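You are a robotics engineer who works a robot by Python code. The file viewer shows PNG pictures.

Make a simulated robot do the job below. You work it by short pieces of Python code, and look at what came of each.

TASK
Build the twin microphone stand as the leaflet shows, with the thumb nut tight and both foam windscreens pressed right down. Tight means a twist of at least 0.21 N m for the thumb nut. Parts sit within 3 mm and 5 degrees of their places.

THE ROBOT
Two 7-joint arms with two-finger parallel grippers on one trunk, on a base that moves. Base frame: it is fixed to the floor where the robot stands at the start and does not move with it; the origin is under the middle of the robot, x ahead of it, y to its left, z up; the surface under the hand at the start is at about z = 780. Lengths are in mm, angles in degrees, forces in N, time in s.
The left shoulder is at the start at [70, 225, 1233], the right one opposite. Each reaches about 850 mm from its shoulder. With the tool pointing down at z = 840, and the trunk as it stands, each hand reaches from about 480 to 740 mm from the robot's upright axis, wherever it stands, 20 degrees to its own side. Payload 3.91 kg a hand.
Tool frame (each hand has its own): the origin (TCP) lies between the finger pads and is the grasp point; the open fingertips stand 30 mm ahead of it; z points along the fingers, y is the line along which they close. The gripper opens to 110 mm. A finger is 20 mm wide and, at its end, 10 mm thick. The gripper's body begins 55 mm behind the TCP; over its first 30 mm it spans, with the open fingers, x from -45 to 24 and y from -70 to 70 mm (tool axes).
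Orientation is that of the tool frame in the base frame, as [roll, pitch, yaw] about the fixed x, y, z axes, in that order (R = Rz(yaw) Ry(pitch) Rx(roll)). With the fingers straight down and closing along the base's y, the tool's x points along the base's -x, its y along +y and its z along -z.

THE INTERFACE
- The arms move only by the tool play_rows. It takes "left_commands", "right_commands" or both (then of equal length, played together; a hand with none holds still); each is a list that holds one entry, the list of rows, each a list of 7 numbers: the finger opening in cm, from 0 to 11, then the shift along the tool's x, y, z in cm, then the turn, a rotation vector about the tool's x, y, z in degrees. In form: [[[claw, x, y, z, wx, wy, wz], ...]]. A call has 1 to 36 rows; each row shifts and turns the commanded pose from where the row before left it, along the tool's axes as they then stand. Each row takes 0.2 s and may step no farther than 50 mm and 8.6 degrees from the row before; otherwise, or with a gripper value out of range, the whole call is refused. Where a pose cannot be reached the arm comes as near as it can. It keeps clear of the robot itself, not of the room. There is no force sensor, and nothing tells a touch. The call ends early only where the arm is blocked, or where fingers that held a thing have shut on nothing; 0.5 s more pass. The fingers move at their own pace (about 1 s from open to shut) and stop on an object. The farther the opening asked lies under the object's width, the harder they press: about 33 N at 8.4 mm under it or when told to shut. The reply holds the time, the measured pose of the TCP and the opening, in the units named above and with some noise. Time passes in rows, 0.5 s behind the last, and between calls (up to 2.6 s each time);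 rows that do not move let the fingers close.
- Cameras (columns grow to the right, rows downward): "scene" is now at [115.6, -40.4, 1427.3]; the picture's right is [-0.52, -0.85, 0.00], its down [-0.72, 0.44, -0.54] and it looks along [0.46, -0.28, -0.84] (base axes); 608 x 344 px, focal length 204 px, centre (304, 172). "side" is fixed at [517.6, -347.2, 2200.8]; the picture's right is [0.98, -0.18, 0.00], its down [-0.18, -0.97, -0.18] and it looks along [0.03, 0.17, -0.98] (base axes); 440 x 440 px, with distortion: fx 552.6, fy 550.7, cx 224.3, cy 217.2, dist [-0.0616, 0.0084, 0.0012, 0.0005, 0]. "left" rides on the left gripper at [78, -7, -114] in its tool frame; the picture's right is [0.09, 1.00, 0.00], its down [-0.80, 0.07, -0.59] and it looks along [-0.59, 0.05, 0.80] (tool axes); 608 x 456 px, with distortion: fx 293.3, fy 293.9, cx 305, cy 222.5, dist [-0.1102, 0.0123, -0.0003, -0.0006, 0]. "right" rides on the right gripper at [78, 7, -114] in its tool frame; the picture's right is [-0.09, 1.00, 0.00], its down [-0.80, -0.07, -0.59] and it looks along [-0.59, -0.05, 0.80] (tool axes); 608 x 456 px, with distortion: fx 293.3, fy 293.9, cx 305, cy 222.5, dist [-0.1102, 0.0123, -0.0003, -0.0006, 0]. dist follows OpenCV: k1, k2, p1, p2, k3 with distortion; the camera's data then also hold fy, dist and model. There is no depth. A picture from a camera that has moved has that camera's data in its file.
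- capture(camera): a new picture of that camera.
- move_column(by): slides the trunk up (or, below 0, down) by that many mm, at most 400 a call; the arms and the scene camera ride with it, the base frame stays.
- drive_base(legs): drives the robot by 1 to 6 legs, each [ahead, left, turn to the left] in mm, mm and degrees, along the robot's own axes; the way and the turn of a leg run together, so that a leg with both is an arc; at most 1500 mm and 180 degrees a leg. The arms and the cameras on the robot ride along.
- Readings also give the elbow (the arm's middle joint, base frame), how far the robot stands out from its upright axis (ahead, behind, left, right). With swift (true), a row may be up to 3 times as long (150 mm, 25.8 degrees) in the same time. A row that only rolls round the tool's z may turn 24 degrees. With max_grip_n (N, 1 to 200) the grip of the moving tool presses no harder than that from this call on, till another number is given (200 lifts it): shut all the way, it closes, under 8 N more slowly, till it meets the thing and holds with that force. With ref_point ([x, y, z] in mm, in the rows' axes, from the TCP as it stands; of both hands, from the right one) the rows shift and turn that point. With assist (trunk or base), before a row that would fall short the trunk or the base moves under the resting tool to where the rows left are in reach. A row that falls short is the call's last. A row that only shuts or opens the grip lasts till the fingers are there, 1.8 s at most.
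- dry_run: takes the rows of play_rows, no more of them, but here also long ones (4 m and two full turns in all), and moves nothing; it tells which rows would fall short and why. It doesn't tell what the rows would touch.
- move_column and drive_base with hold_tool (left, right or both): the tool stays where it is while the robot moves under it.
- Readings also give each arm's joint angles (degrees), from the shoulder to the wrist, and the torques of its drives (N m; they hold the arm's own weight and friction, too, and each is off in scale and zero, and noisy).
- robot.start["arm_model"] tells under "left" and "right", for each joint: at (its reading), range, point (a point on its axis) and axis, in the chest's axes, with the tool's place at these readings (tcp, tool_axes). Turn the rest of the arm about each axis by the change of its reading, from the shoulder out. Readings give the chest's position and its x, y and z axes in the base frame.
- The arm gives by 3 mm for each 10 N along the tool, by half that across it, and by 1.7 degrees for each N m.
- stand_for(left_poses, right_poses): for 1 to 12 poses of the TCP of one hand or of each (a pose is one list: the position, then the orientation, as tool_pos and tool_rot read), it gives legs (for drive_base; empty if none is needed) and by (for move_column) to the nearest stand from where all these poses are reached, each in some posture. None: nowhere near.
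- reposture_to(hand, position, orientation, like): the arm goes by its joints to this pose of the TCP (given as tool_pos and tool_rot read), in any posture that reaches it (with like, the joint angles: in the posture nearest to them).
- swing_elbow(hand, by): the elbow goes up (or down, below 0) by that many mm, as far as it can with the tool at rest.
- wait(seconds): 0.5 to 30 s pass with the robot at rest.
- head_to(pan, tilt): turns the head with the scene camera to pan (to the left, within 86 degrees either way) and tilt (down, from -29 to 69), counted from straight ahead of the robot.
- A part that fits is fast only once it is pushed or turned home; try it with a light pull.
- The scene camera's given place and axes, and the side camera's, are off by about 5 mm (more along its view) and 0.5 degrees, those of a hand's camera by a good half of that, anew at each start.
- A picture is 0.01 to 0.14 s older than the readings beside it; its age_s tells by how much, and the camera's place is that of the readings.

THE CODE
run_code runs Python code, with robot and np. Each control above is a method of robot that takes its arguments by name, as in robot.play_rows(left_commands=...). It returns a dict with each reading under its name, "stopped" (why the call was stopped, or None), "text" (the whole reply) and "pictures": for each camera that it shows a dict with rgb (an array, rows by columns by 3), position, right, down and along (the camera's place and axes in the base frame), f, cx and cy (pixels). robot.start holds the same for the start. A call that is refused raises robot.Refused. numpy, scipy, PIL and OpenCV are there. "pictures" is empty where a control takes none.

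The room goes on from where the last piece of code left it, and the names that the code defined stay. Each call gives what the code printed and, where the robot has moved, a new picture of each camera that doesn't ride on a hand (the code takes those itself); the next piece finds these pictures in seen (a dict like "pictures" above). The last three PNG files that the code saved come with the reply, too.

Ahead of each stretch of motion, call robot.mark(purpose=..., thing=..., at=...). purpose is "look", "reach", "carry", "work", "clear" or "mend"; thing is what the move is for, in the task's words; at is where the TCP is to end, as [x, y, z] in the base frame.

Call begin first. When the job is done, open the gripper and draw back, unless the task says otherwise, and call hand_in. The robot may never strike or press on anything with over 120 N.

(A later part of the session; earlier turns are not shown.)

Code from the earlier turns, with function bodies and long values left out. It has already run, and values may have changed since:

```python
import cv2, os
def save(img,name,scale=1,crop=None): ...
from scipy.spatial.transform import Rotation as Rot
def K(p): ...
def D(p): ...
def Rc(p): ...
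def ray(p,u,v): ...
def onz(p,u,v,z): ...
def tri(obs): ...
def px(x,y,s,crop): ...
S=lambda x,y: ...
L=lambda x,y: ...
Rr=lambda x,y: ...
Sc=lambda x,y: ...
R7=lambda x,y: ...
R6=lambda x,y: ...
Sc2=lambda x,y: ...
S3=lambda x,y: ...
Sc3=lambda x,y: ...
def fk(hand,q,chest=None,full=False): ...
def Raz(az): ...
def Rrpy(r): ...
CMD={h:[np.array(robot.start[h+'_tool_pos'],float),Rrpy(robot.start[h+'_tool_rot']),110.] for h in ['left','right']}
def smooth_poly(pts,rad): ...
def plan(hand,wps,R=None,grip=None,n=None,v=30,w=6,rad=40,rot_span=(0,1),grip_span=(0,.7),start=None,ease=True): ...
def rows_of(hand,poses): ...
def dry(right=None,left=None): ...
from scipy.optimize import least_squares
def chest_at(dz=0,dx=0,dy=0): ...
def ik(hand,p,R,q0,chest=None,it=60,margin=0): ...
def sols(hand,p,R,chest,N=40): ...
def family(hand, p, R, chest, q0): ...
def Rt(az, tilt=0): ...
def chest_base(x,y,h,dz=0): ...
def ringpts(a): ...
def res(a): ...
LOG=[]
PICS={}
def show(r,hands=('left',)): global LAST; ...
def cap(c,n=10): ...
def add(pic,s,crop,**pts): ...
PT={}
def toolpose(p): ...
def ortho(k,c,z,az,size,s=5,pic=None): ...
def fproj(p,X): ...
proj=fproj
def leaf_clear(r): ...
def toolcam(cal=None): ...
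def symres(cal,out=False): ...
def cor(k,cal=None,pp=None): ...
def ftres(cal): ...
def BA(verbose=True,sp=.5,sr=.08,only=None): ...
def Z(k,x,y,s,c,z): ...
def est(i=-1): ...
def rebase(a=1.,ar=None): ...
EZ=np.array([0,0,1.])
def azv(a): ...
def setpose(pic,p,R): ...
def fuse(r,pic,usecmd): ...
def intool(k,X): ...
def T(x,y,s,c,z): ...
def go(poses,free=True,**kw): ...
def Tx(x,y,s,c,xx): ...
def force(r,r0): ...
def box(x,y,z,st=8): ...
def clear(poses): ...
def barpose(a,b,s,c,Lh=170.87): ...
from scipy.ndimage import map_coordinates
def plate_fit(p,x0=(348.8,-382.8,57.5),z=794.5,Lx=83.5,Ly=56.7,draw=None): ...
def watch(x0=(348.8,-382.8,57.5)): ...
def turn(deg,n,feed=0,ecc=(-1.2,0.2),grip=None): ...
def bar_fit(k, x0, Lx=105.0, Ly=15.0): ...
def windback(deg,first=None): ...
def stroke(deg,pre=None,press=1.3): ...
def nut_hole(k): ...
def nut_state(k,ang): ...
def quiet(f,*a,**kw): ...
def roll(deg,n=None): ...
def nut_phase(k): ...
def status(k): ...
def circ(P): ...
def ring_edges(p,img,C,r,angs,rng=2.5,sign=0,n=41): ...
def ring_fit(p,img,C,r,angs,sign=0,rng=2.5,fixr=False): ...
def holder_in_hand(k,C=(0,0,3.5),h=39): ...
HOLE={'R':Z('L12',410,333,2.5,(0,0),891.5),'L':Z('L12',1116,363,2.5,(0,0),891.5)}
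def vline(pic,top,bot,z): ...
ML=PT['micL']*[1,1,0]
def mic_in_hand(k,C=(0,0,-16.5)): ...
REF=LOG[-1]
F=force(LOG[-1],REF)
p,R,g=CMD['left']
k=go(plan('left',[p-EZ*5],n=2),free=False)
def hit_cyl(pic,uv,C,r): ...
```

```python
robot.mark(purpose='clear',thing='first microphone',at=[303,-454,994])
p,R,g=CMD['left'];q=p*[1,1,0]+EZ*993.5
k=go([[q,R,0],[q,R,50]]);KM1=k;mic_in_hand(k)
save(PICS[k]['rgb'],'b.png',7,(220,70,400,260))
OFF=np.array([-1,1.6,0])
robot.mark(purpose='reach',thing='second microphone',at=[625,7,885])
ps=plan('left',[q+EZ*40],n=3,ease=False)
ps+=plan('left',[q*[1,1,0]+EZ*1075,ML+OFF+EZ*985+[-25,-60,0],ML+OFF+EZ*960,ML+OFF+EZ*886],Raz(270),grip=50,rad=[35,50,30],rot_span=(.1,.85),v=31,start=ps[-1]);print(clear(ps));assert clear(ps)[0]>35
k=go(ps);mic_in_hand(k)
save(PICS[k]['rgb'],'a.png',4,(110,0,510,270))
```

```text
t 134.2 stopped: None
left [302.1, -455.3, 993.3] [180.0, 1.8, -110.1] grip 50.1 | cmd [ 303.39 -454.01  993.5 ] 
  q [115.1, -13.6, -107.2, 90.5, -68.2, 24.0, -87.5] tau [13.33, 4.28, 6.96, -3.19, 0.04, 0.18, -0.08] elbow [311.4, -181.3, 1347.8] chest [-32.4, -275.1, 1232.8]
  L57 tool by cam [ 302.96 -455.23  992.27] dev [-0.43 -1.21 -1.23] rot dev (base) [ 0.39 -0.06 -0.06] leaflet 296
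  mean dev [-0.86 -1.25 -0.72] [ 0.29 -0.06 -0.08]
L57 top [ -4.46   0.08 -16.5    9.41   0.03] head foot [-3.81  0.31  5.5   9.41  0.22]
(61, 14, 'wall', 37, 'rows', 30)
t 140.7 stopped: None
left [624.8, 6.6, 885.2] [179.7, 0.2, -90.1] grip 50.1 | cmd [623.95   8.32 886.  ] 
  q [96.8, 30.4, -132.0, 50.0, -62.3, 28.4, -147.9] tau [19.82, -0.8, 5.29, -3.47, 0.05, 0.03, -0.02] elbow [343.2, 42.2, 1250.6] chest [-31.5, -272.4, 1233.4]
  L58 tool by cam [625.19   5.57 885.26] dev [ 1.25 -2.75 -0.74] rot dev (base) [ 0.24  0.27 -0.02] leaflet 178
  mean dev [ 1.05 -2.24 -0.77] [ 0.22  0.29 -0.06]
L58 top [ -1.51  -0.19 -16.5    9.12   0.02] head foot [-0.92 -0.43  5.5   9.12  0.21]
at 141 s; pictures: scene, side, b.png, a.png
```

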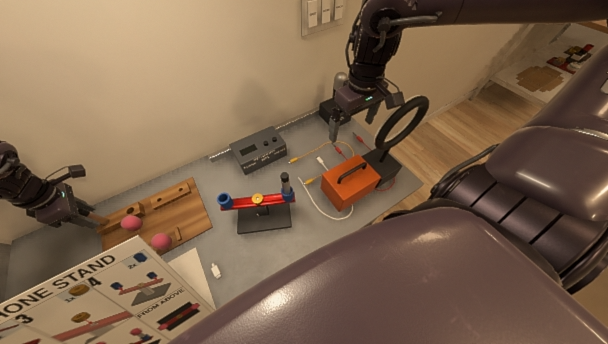

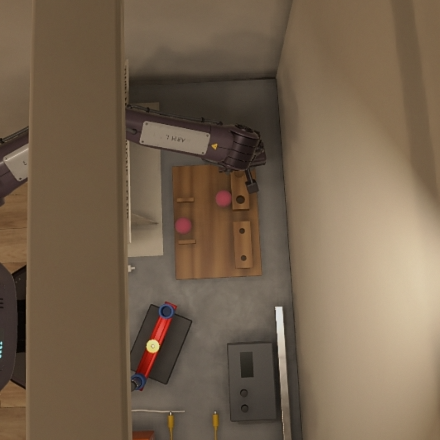

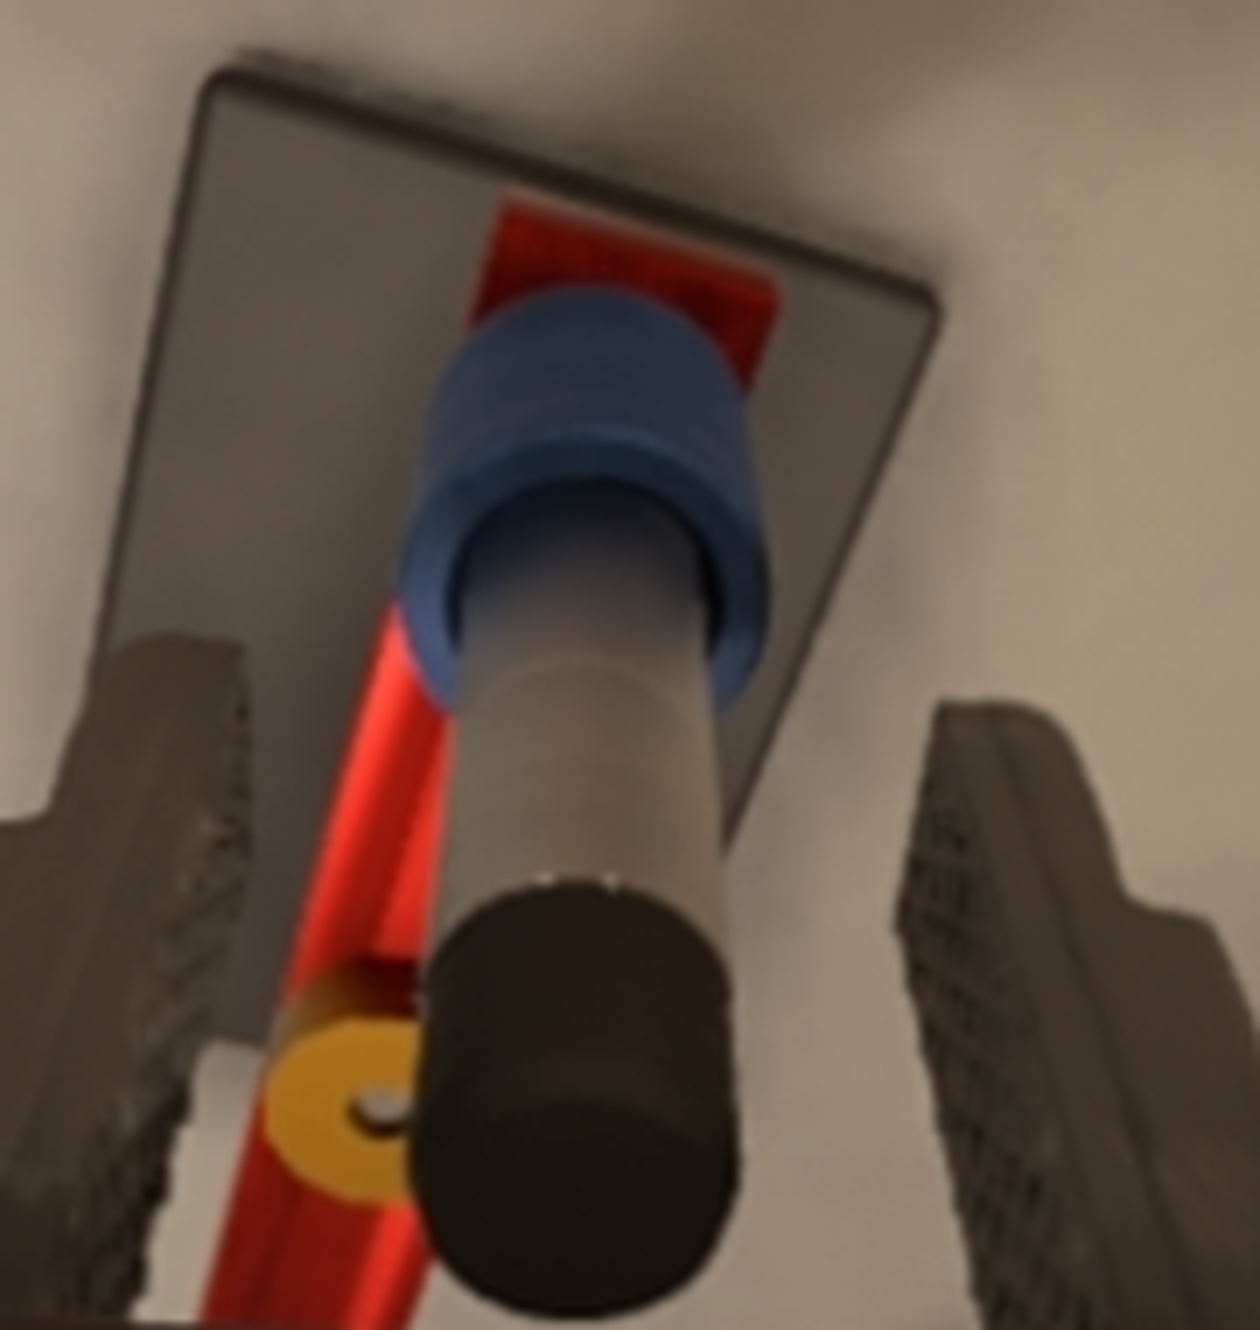

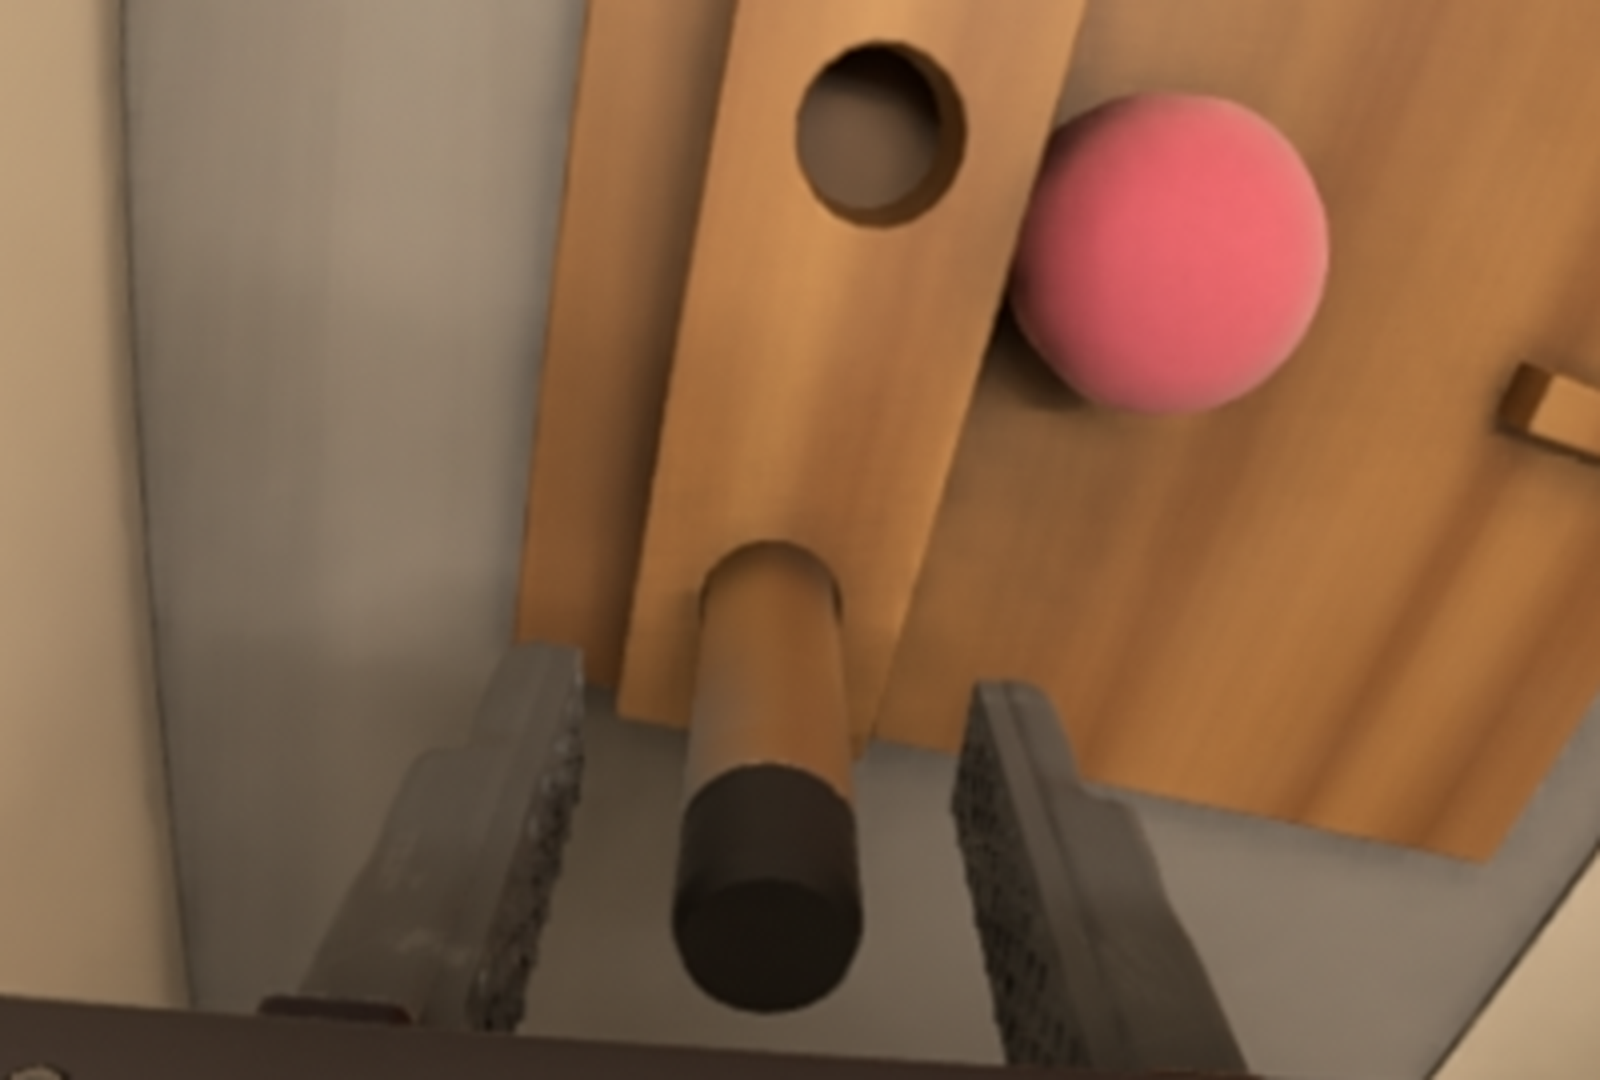

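```python
PICS['R58']=cap('right');save(PICS['R58']['rgb'],'b.png',7,(440,10,608,160))
PICS['C58']=cap('scene');save(PICS['C58']['rgb'],'c.png',11,(205,160,315,245))
p,R,g=CMD['left']
k=go([[p,R,0]],free=False);mic_in_hand(k)
robot.mark(purpose='carry',thing='second microphone',at=[395,-310,994])
w=HOLE['L']*[1,1,0]-22*azv(255)+EZ*1038+[-.5,1.6,0]
ps=plan('left',[p+EZ*34],n=4,ease=False)
ps+=plan('left',[p*[1,1,0]+EZ*1052,w+EZ*12+[25,30,0],w],Raz(255),rad=[100,25],v=30,start=ps[-1]);print(clear(ps));assert clear(ps)[0]>35
k=go(ps);REF=LOG[-1];mic_in_hand(k)
g=PICS[k]['f32'];zt=intool(k,HOLE['L']*[1,1,0]+EZ*932.1);print(zt)
h=ring_fit(toolcam(),g[...,2],zt,12.5,np.arange(0,360,6),+1,3);print('holder',h)
save(PICS[k]['rgb'],'a.png',7,(220,70,400,260))
```

```text
t 142.3 stopped: None
left [626.0, 8.3, 885.4] [179.9, -0.1, -90.1] grip 20.0 | cmd [623.95   8.32 886.  ] 
  q [96.9, 30.9, -131.8, 50.5, -62.2, 28.2, -147.8] tau [19.63, -0.98, 5.0, -3.49, -0.03, 0.12, -0.02] elbow [342.8, 43.7, 1250.2] chest [-31.4, -272.3, 1233.4]
  L59 tool by cam [625.96   8.84 885.47] dev [ 2.01  0.52 -0.53] rot dev (base) [ 0.11  0.15 -0.12] leaflet 178
  mean dev [ 2.03  0.25 -0.56] [ 0.01  0.13 -0.11]
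L59 top [ -0.52   0.2  -16.5    9.01   0.03] head foot [-0.01  0.23  5.5   9.01  0.17]
(65, 19, 'wall', 37, 'rows', 24)
t 148.2 stopped: None
left [399.9, -288.6, 1037.2] [179.9, 0.2, -105.2] grip 20.0 | cmd [ 400.04 -287.29 1038.  ] 
  q [120.6, 19.0, -112.2, 106.4, -70.9, 24.2, -101.5] tau [15.02, 1.27, 7.85, -3.1, 0.04, 0.1, -0.04] elbow [326.4, -12.6, 1377.3] chest [-31.5, -274.0, 1234.3]
  L60 tool by cam [ 401.72 -288.21 1037.3 ] dev [ 1.68 -0.92 -0.7 ] rot dev (base) [ 0.29 -0.05 -0.05] leaflet 133
  mean dev [ 0.77 -1.12 -0.75] [ 0.25 -0.01 -0.13]
L60 top [ -0.5    0.2  -16.5    8.97   0.03] head foot [0.28 0.19 5.5  8.97 0.29]
[ 23.13  -0.32 105.33]
holder [ 23.51   0.19 105.33  12.39   0.14]
at 148 s; pictures: scene, side, b.png, c.png, a.png
```

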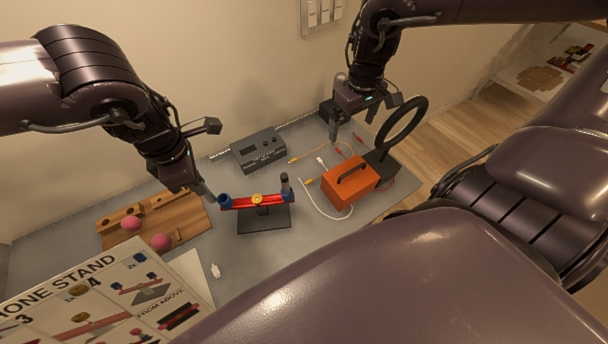

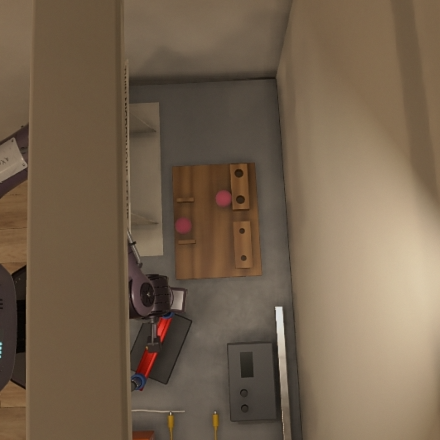

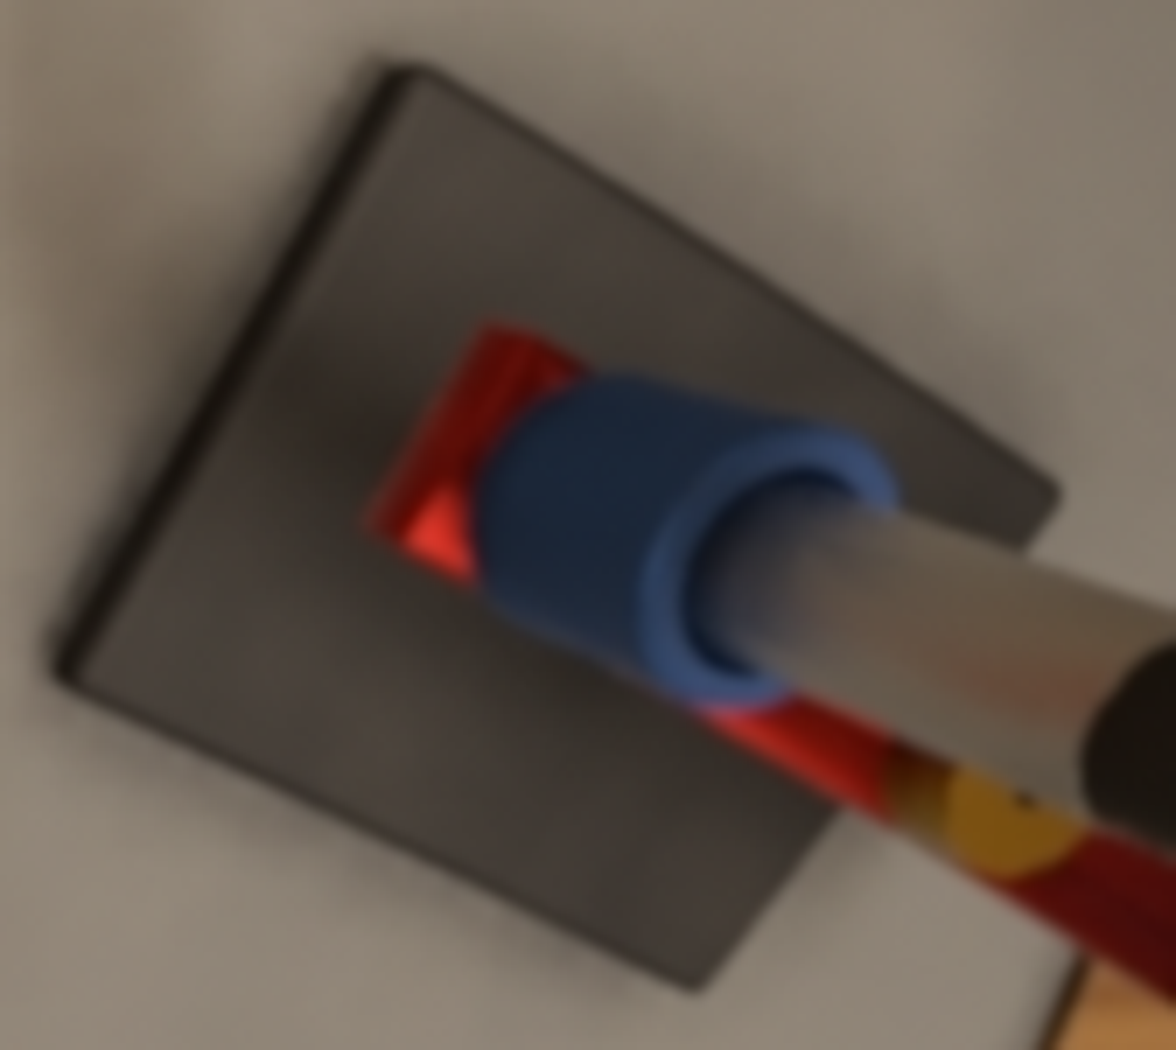

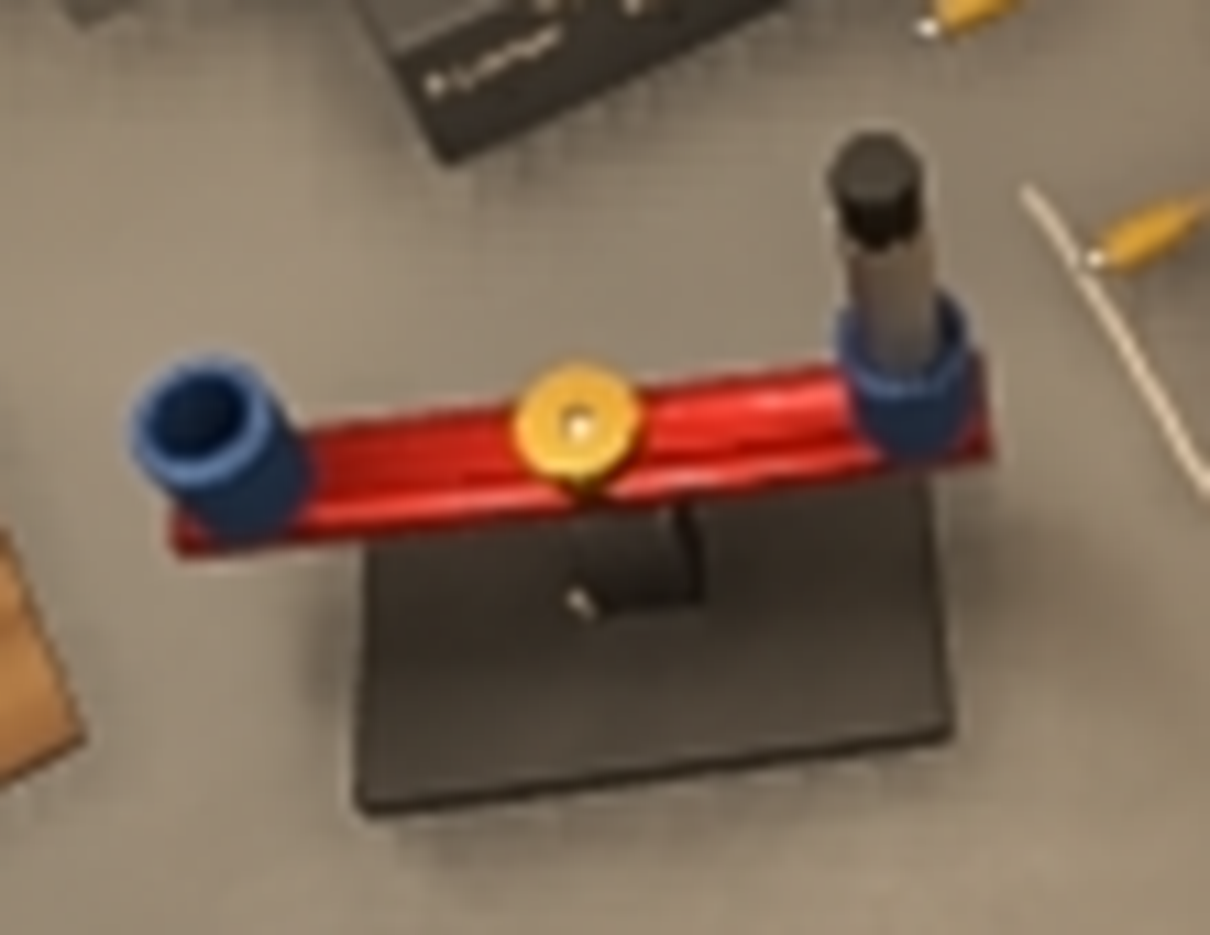

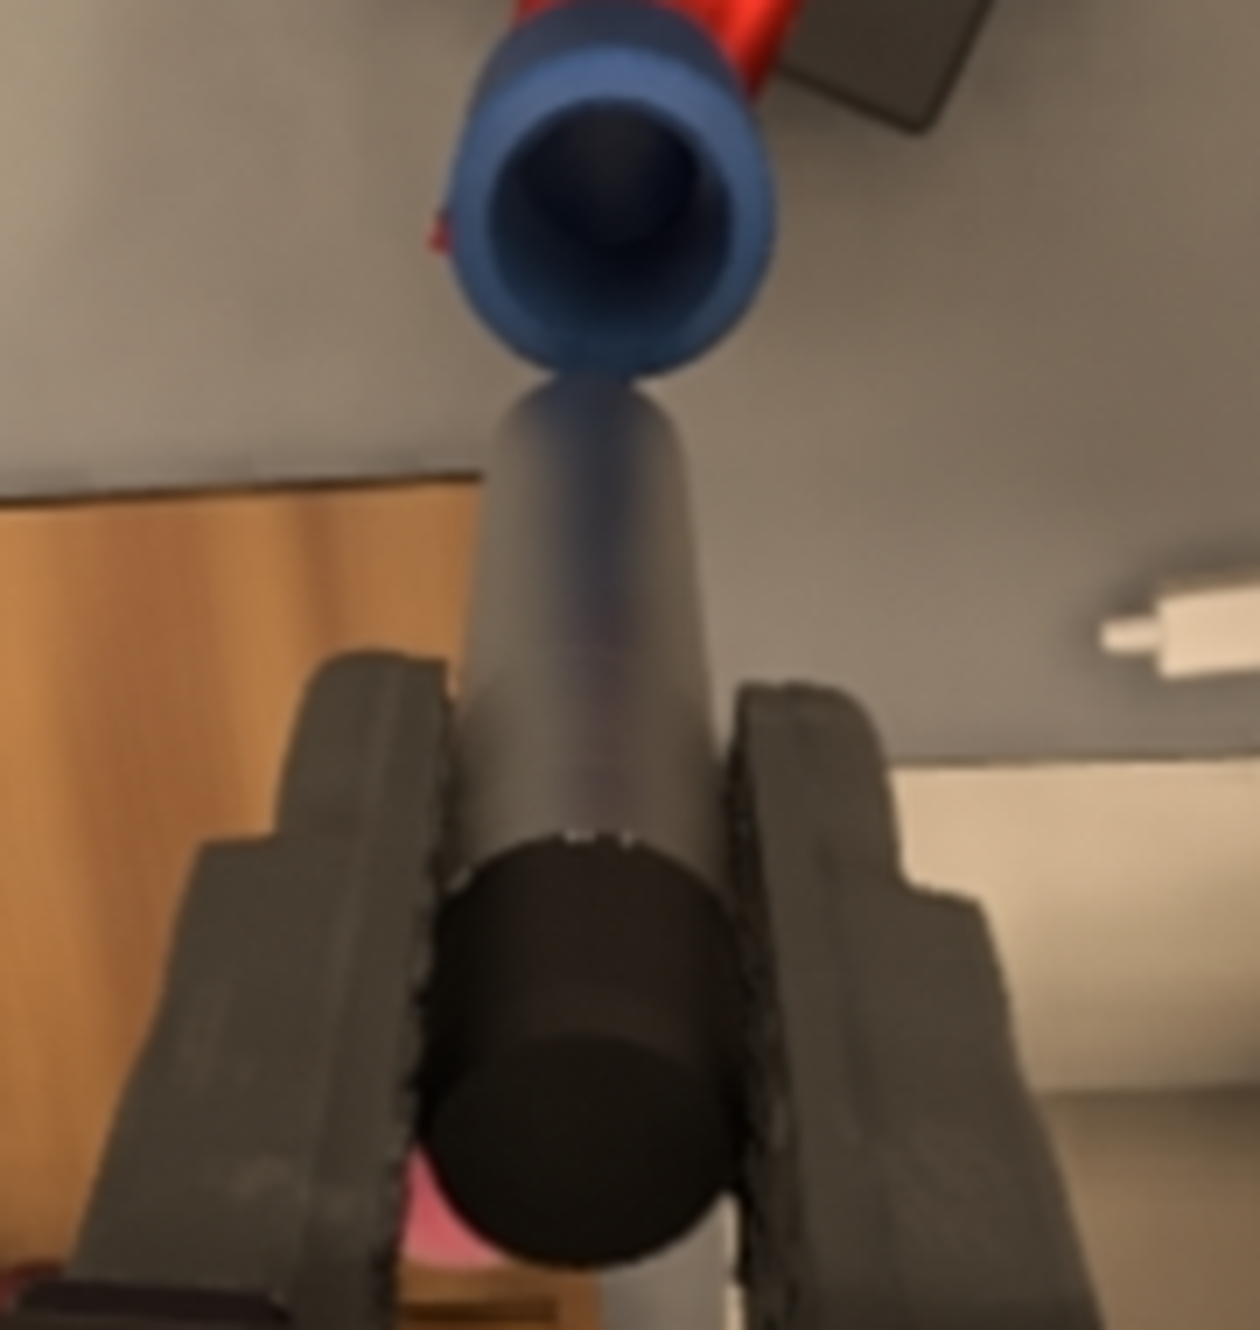

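```python
c=(220,70);fp=[(494,440),(512,403),(550,376),(592,368),(635,381),(670,412),(686,450)]
fc=circ([T(x,y,7,c,94) for x,y in fp]);print(fc)
print('floor depth',hit_cyl(toolcam(),px(615,243,7,c),np.array([h[0],h[1],0]),10.8)[2]-zt[2])
C=lambda x,y:(cor('C58'),*px(x,y,11,(205,160)))
print('scene offset',onz(*C(577,424),906)-PT['stud'],onz(*C(204,420),932)-HOLE['L'],'mic top',onz(*C(876,170),1010.5),onz(*C(876,170),1013.5),Z('L57',575,1210,7,c,1010.5),Z('L57',575,1210,7,c,1013.5))
p,R,g=CMD['left'];R2=R@Rot.from_rotvec([0,np.radians(-.4),0]).as_matrix()
foot=np.array([fc[0][0],fc[0][1],94]);tgt=p+R@[h[0]+.1,h[1],zt[2]];q=tgt-R2@foot;print(q)
k=go(plan('left',[q+EZ*8,q+EZ*2.5],R2,n=5,rad=6,rot_span=(0,.8)));REF=LOG[-1]
save(PICS[k]['rgb'],'a.png',12,(260,85,350,175))
```

```text
(array([ 1.89, -0.14]), np.float64(10.102392944900101))
floor depth 35.62181931113632
scene offset [-1.15 -0.97  3.34] [-2.24 -2.17 40.5 ] mic top [ 303.07 -455.79 1010.5 ] [ 301.44 -454.88 1013.5 ] [ 303.78 -451.65 1010.5 ] [ 303.03 -454.25 1013.5 ]
[ 393.94 -308.81 1026.68]
t 149.7 stopped: None
left [394.5, -309.2, 1029.5] [-180.0, 0.2, -105.2] grip 20.0 | cmd [ 393.94 -308.81 1029.18] 
  q [118.9, 15.4, -111.4, 104.7, -70.3, 23.3, -99.2] tau [14.87, 1.57, 8.13, -2.53, 0.05, -0.04, -0.03] elbow [332.3, -32.2, 1370.1] chest [-31.5, -274.0, 1234.3]
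  L61 tool by cam [ 394.63 -309.36 1028.52] dev [ 0.69 -0.55 -0.66] rot dev (base) [-0.03 -0.09 -0.01] leaflet 151
  mean dev [ 0.63 -0.47 -0.17] [-0.11 -0.02 -0.1 ]
at 150 s; pictures: scene, side, a.png
```

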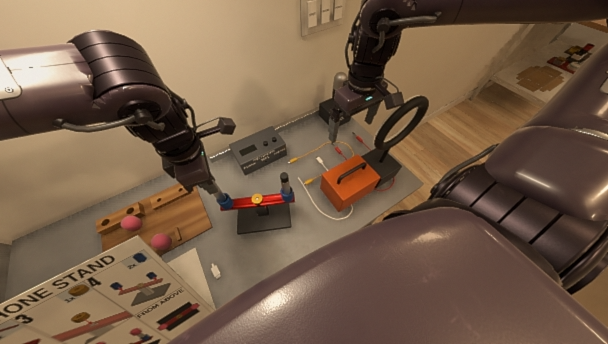

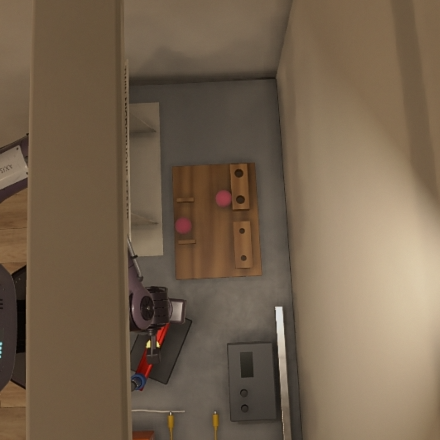

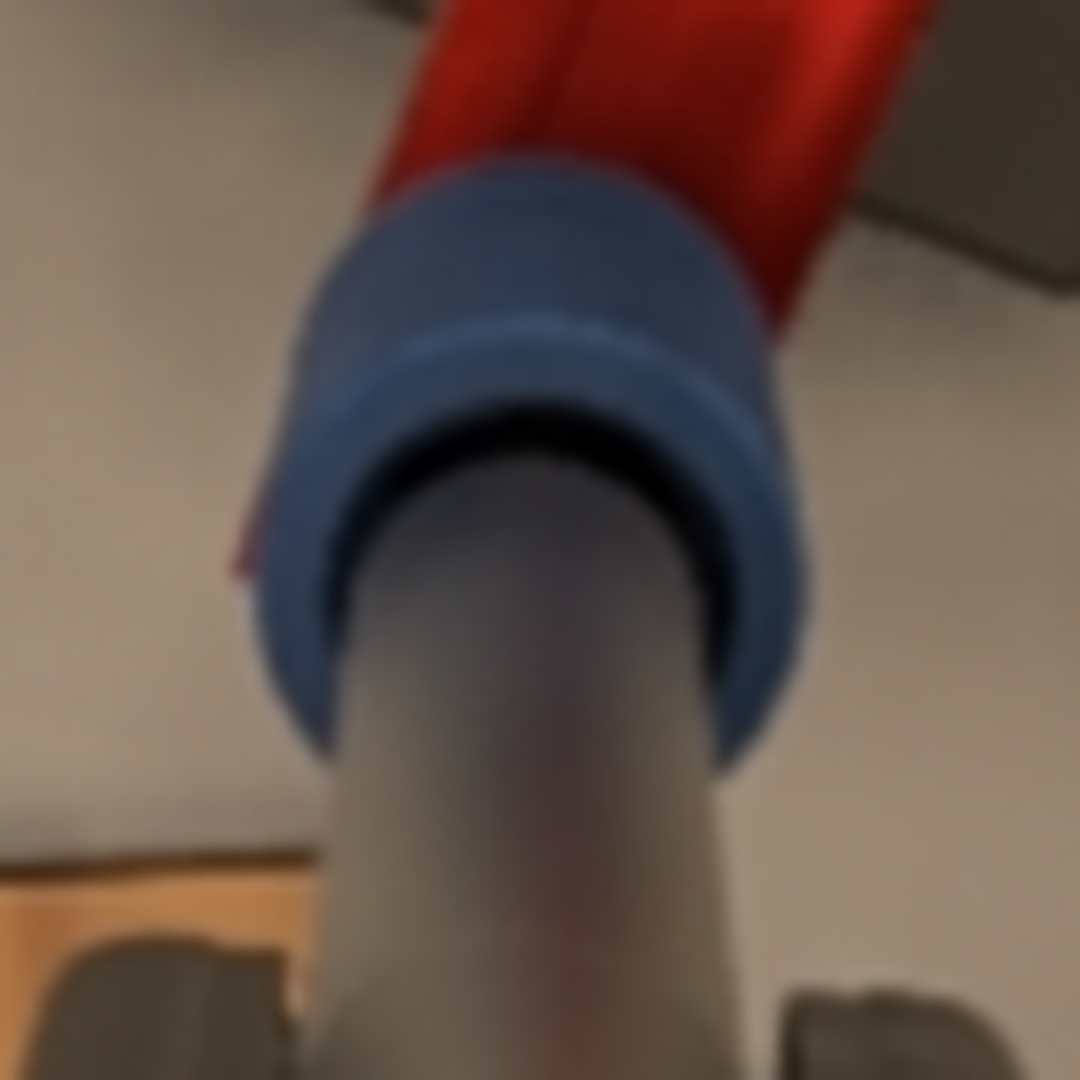

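```python
p,R,g=CMD['left']
k=go(plan('left',[p-EZ*12],n=3),free=False);F=force(LOG[-1],REF);print(F)
if F[1]>-5 and (PICS[k]['meas'][0]-CMD['left'][0])[2]<1.5:
    robot.mark(purpose='work',thing='second microphone',at=[395,-310,994])
    k=go(plan('left',[p*[1,1,0]+EZ*988.5],n=7),free=False);print(force(LOG[-1],REF))
mic_in_hand(k)
save(PICS[k]['rgb'],'a.png',7,(220,70,400,260))
```

```text
t 150.5 stopped: None
left [393.0, -309.6, 1017.0] [-179.9, 0.7, -105.0] grip 20.0 | cmd [ 393.94 -308.81 1017.18] 
  q [118.5, 14.5, -113.0, 104.9, -68.8, 22.4, -98.4] tau [14.8, 1.75, 7.57, -2.66, 0.03, 0.04, -0.01] elbow [334.0, -36.6, 1368.0] chest [-31.5, -274.3, 1233.8]
  L62 tool by cam [ 394.2  -309.13 1016.3 ] dev [ 0.26 -0.32 -0.88] rot dev (base) [ 0.38 -0.13  0.  ] leaflet 151
  mean dev [-0.34 -0.56 -0.53] [ 0.32 -0.15  0.  ]
(array([ 0.67,  0.59, -0.73]), np.float64(-0.6234288427645412))
t 152.1 stopped: None
left [393.8, -310.2, 995.4] [-179.7, 0.5, -104.9] grip 20.0 | cmd [ 393.94 -308.81  988.5 ] 
  q [115.9, 14.1, -114.4, 104.3, -67.0, 19.6, -98.4] tau [9.17, -0.46, 2.61, -1.39, -0.24, -0.08, -0.04] elbow [338.7, -42.3, 1356.6] chest [-32.9, -273.6, 1233.7]
  L63 tool by cam [ 395.03 -310.82  995.09] dev [ 1.1  -2.01  6.59] rot dev (base) [ 0.04 -0.38 -0.02] leaflet 152
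  mean dev [ 0.48 -1.7   6.75] [ 0.03 -0.35  0.04]
(array([  2.03,   0.21, -18.39]), np.float64(-17.32719539069531))
L63 top [ -0.55   0.15 -16.5    8.99   0.04] head foot [0.28 0.18 5.5  8.99 0.28]
at 152 s; pictures: scene, side, a.png
```

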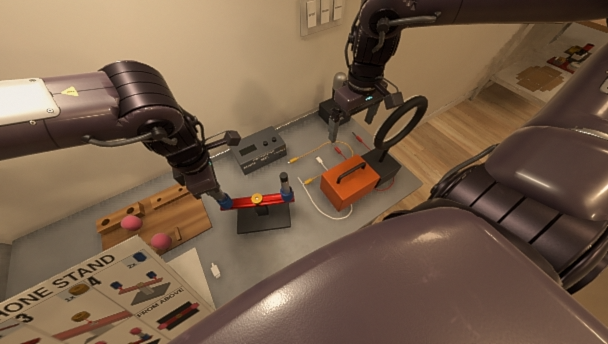

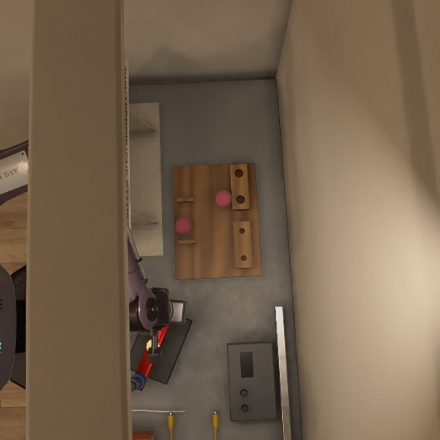

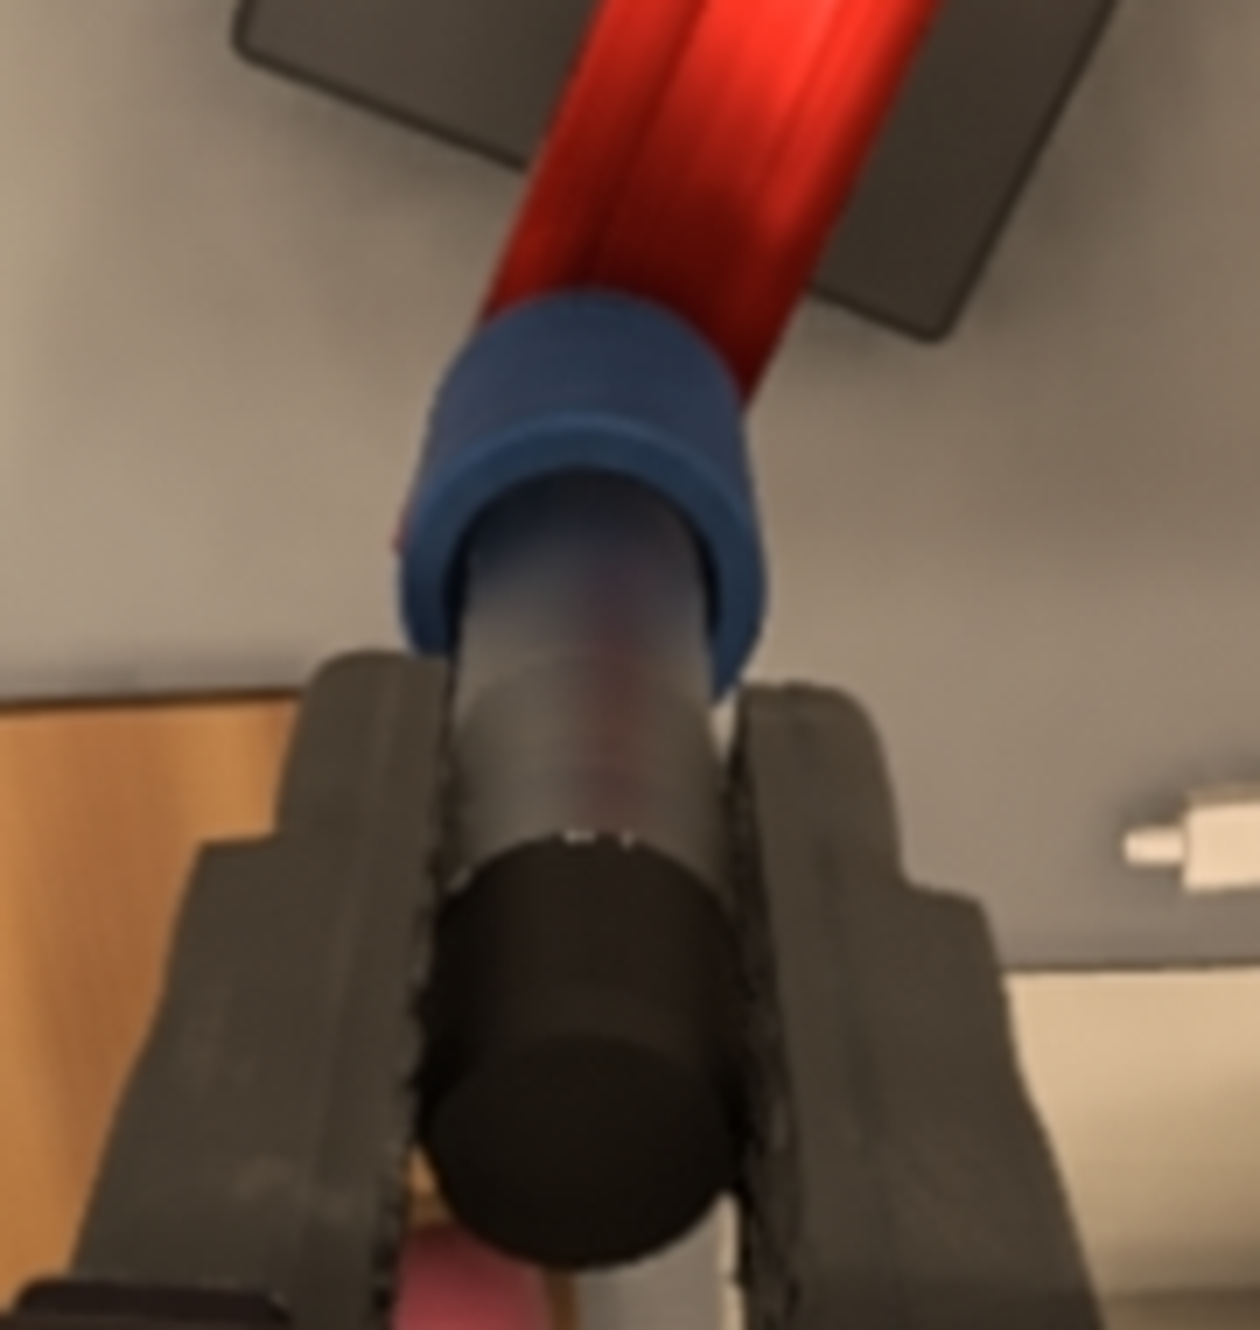

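```python
robot.mark(purpose='clear',thing='second microphone',at=[395,-310,994])
p,R,g=CMD['left'];q=p*[1,1,0]+EZ*994
k=go([[q,R,0],[q,R,62]]);KM2=k
for kk,hk in [('L56','R'),('L57','R'),('L63','L'),(k,'L')]:
    g=PICS[kk]['f32'];zt=intool(kk,HOLE[hk]*[1,1,0]+EZ*932.1);a,b=quiet(mic_in_hand,kk,(-2,0,-16.5))
    hh=ring_fit(toolcam(),g[...,2],zt,12.5,np.r_[np.arange(-100,101,4)],+1,3,True)
    o=toolcam()['position'];d=a[:3]-o;R=toolpose(PICS[kk])[1];ax=R.T@EZ
    t=np.linalg.lstsq(np.stack([d,-ax],1),hh[:3]-o,rcond=None)[0]
    print(kk,zt,'ring',hh,'top',a,'top over holder if upright',t[1])
save(PICS[k]['rgb'],'a.png',7,(220,70,400,260))
```

```text
t 153.2 stopped: None
left [393.7, -309.3, 993.9] [180.0, 0.4, -105.0] grip 62.1 | cmd [ 393.94 -308.81  994.  ] 
  q [115.8, 14.3, -114.4, 104.5, -67.1, 19.7, -98.4] tau [14.63, 0.61, 7.67, -2.87, 0.05, 0.1, -0.1] elbow [340.6, -38.3, 1355.4] chest [-32.1, -273.7, 1232.5]
  L64 tool by cam [ 394.37 -308.42  993.46] dev [ 0.44  0.39 -0.54] rot dev (base) [ 0.15 -0.08 -0.05] leaflet 150
  mean dev [ 0.1  -0.05 -0.32] [ 0.07 -0.04 -0.02]
L56 [ 0.88  0.54 61.47] ring [ 1.34  0.   61.47 12.5   0.04] top [ -0.39   0.17 -16.5    9.12   0.03] top over holder if upright 77.23171962893066
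L57 [ 1.23  0.1  60.91] ring [ 0.61 -0.17 60.91 12.5   0.1 ] top [ -4.45   0.08 -16.5    9.42   0.03] top over holder if upright 80.47271106793127
L63 [ 0.1   0.04 63.15] ring [ 0.5  -0.4  63.15 12.5   0.06] top [ -0.55   0.15 -16.5    8.99   0.04] top over holder if upright 80.11940346065758
L64 [ 1.52 -1.14 61.68] ring [ 1.57 -0.91 61.68 12.5   0.06] top [ -1.52  -0.42 -16.5    9.34   0.05] top over holder if upright 81.20897033293451
at 153 s; pictures: scene, side, a.png
```

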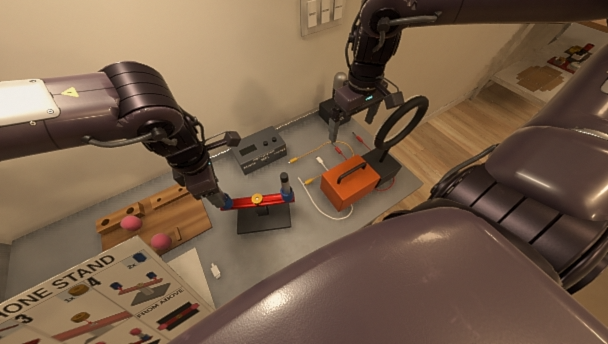

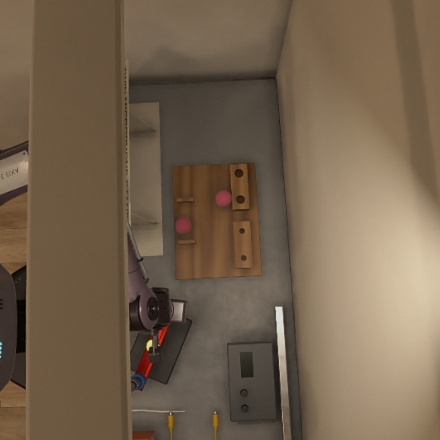

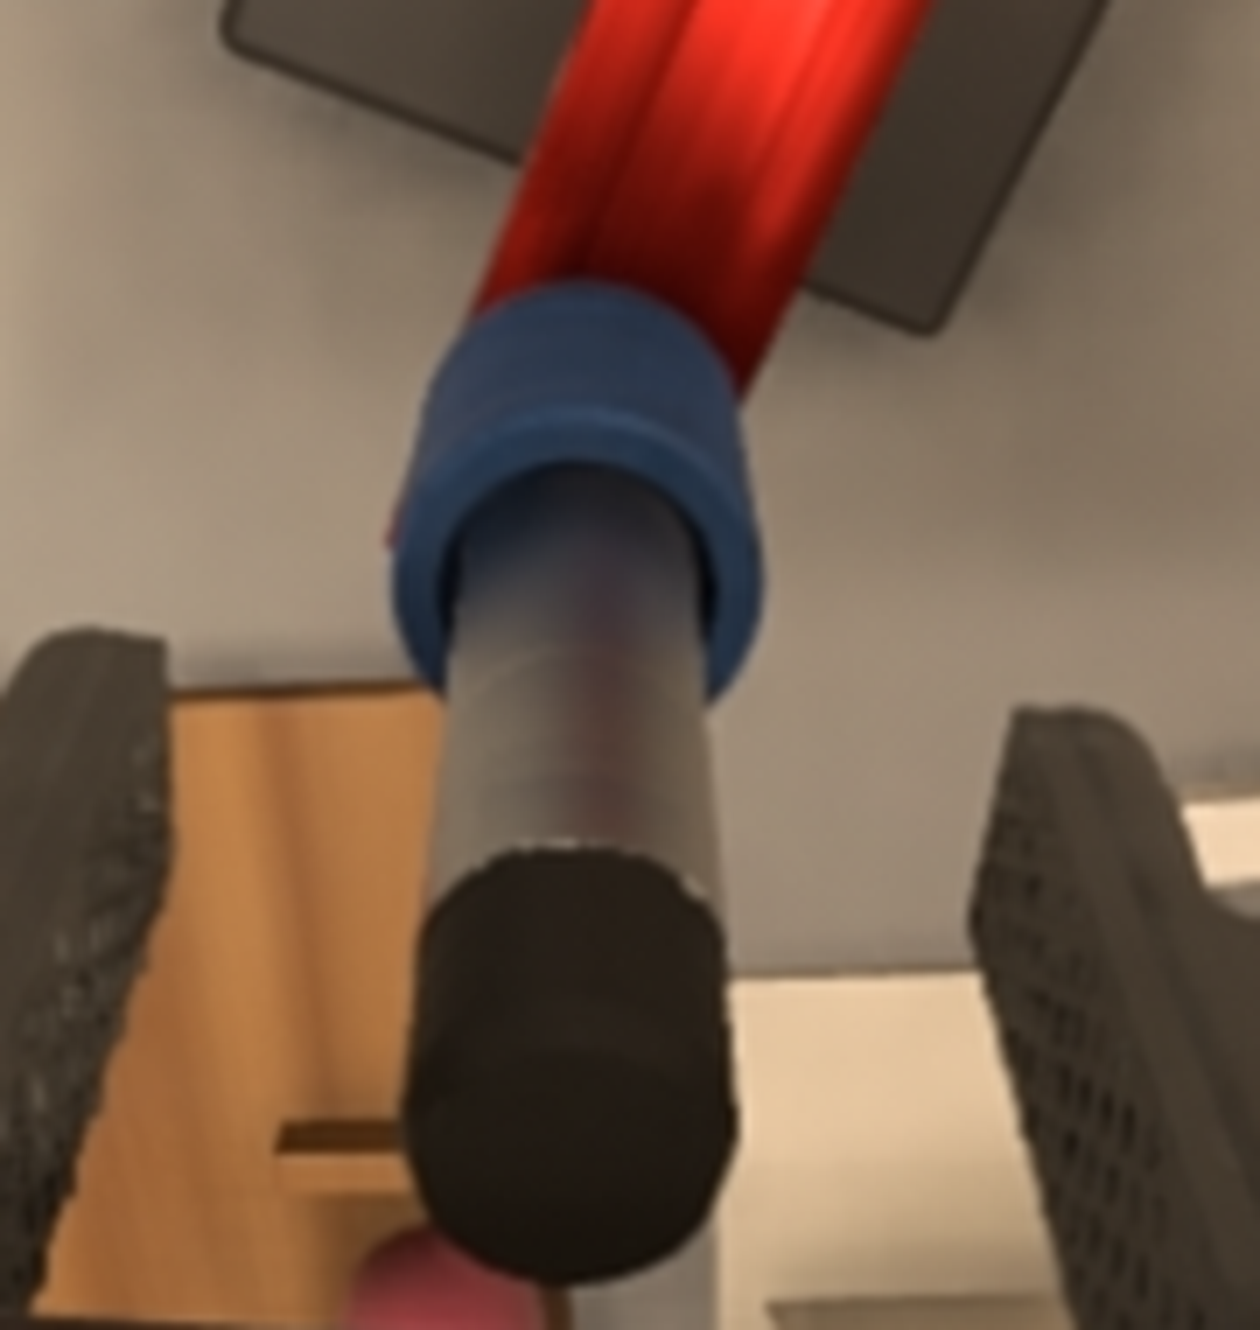

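```python
from scipy.spatial import ConvexHull
def pinkscore(g): return (g[...,0]+0.9*g[...,2]-1.9*g[...,1])/(g[...,0]+g[...,1]+g[...,2]+25)
def ball_contour(p,C,N=72,thr=None,keep=None):
    s=pinkscore(p['f32']);c=proj(p,C)[0];r0=22*p['f']/np.linalg.norm(C-p['position']);out=[]
    for a in np.linspace(0,2*np.pi,N,endpoint=False):
        t=np.linspace(.55*r0,1.6*r0,90);v=map_coordinates(s,[c[1]+t*np.sin(a),c[0]+t*np.cos(a)],order=1,mode='nearest')
        if v[:5].mean()<.12: continue
        i=np.argmax(v<.085)
        if i==0: continue
        e=t[i-1]+(t[1]-t[0])*(v[i-1]-.085)/(v[i-1]-v[i]);out.append(c+e*np.array([np.cos(a),np.sin(a)]))
    return np.array(out)
TH=np.linspace(0,2*np.pi,48,endpoint=False)
def ball_pts(sh):
    r,z0,z1,top,bot=sh;a=np.linspace(0,np.pi/2,12)
    prof=[(r*np.cos(t),z1+(top-z1)*np.sin(t)) for t in a]+[(r*np.sqrt(max(0,1-((z0-z)/bot)**2)),z) for z in np.linspace(0,z0,8)]
    return np.array([[rr*np.cos(t),rr*np.sin(t),z] for rr,z in prof for t in TH])
def hull_res(p,X,uv):
    eq=ConvexHull(proj(p,X)).equations;return (uv@eq[:,:2].T+eq[:,2]).max(1)
B0={'1':np.array([461,-102,813.]),'2':np.array([574,-52,813.])}
data=[(b,cor(k),ball_contour(cor(k),B0[b])) for b,ks in [('1',['L0','L1','L10','R0']),('2',['L0','L1','L50','L58','R0'])] for k in ks]
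def f(x):
    X=ball_pts(x[4:]);return np.concatenate([hull_res(p,X+(np.r_[x[:2],790.3] if b=='1' else np.r_[x[2:4],790.3]),uv) for b,p,uv in data]+[[(x[8]-21)*.3]])
s=least_squares(f,[461,-102,574,-52,21.5,15,27,48,21],loss='cauchy',f_scale=.6,diff_step=1e-4);print(s.x,np.median(abs(s.fun)));SH=s.x[4:];B1=np.r_[s.x[:2],0];B2=np.r_[s.x[2:4],0]
ims=[]
for b,p,uv in [data[2],data[6],data[7]]:
    c=uv.mean(0).astype(int);x0,y0=c[0]-60,max(0,c[1]-60);im=cv2.resize(p['rgb'][y0:y0+120,x0:x0+120],None,fx=4,fy=4,interpolation=cv2.INTER_CUBIC).copy()
    q=proj(p,ball_pts(SH)+(B1 if b=='1' else B2)+EZ*790.3);q=q[ConvexHull(q).vertices];cv2.polylines(im,[((q-[x0,y0]+.5)*4).astype(np.int32)],True,(0,255,0),1);ims.append(im)
save(np.hstack(ims),'a.png')
```

```text
[ 461.03 -102.66  574.79  -51.15   21.82   20.8    30.86   50.29   39.36] 0.3976557930893705
at 153 s; pictures: a.png
```

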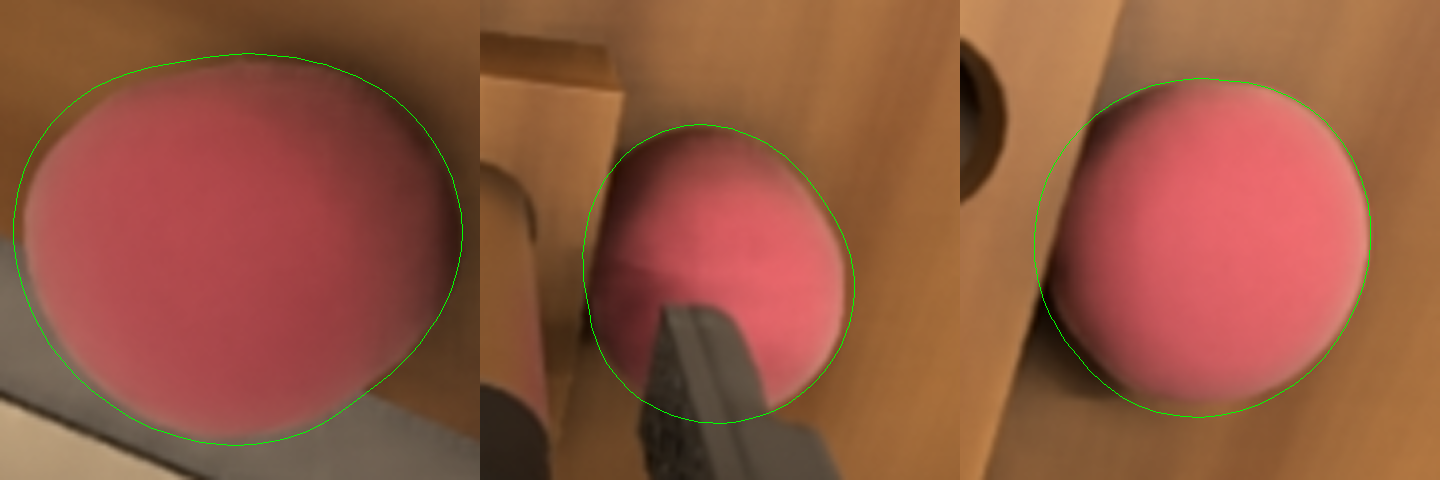

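```python
OFF=np.array([-.3,1.2,0]);q=CMD['left'][0]
robot.mark(purpose='reach',thing='first foam windscreen',at=[461,-103,836])
ps=plan('left',[q+EZ*42],n=3,ease=False)
ps+=plan('left',[q*[1,1,0]+EZ*1078,[490,-215,1030],B1+OFF+EZ*935+[8,-5,0],B1+OFF+EZ*882],Raz(350),grip=58,rad=[32,60,30],rot_span=(.05,.85),v=26,w=8.2,start=ps[-1]);print(clear(ps));assert clear(ps)[0]>28
k=go(ps)
save(PICS[k]['rgb'],'a.png',4,(110,0,510,270))
```

```text
(41, 21, 'wall', 122, 'rows', 22)
t 158.7 stopped: None
left [458.3, -103.0, 881.1] [-179.9, 0.3, -10.2] grip 58.3 | cmd [ 460.73 -101.46  882.  ] 
  q [103.2, 44.9, -124.6, 101.9, -63.6, 4.2, -37.3] tau [14.73, -2.03, 7.56, -0.14, 0.08, 0.03, -0.05] elbow [309.4, 109.1, 1275.6] chest [-31.9, -272.5, 1232.8]
  L65 tool by cam [ 459.91 -102.06  882.63] dev [-0.82 -0.6   0.63] rot dev (base) [ 0.15  0.45 -0.11] leaflet 98
  mean dev [-1.63 -1.07 -0.14] [ 0.15  0.36 -0.15]
at 159 s; pictures: scene, side, a.png
```

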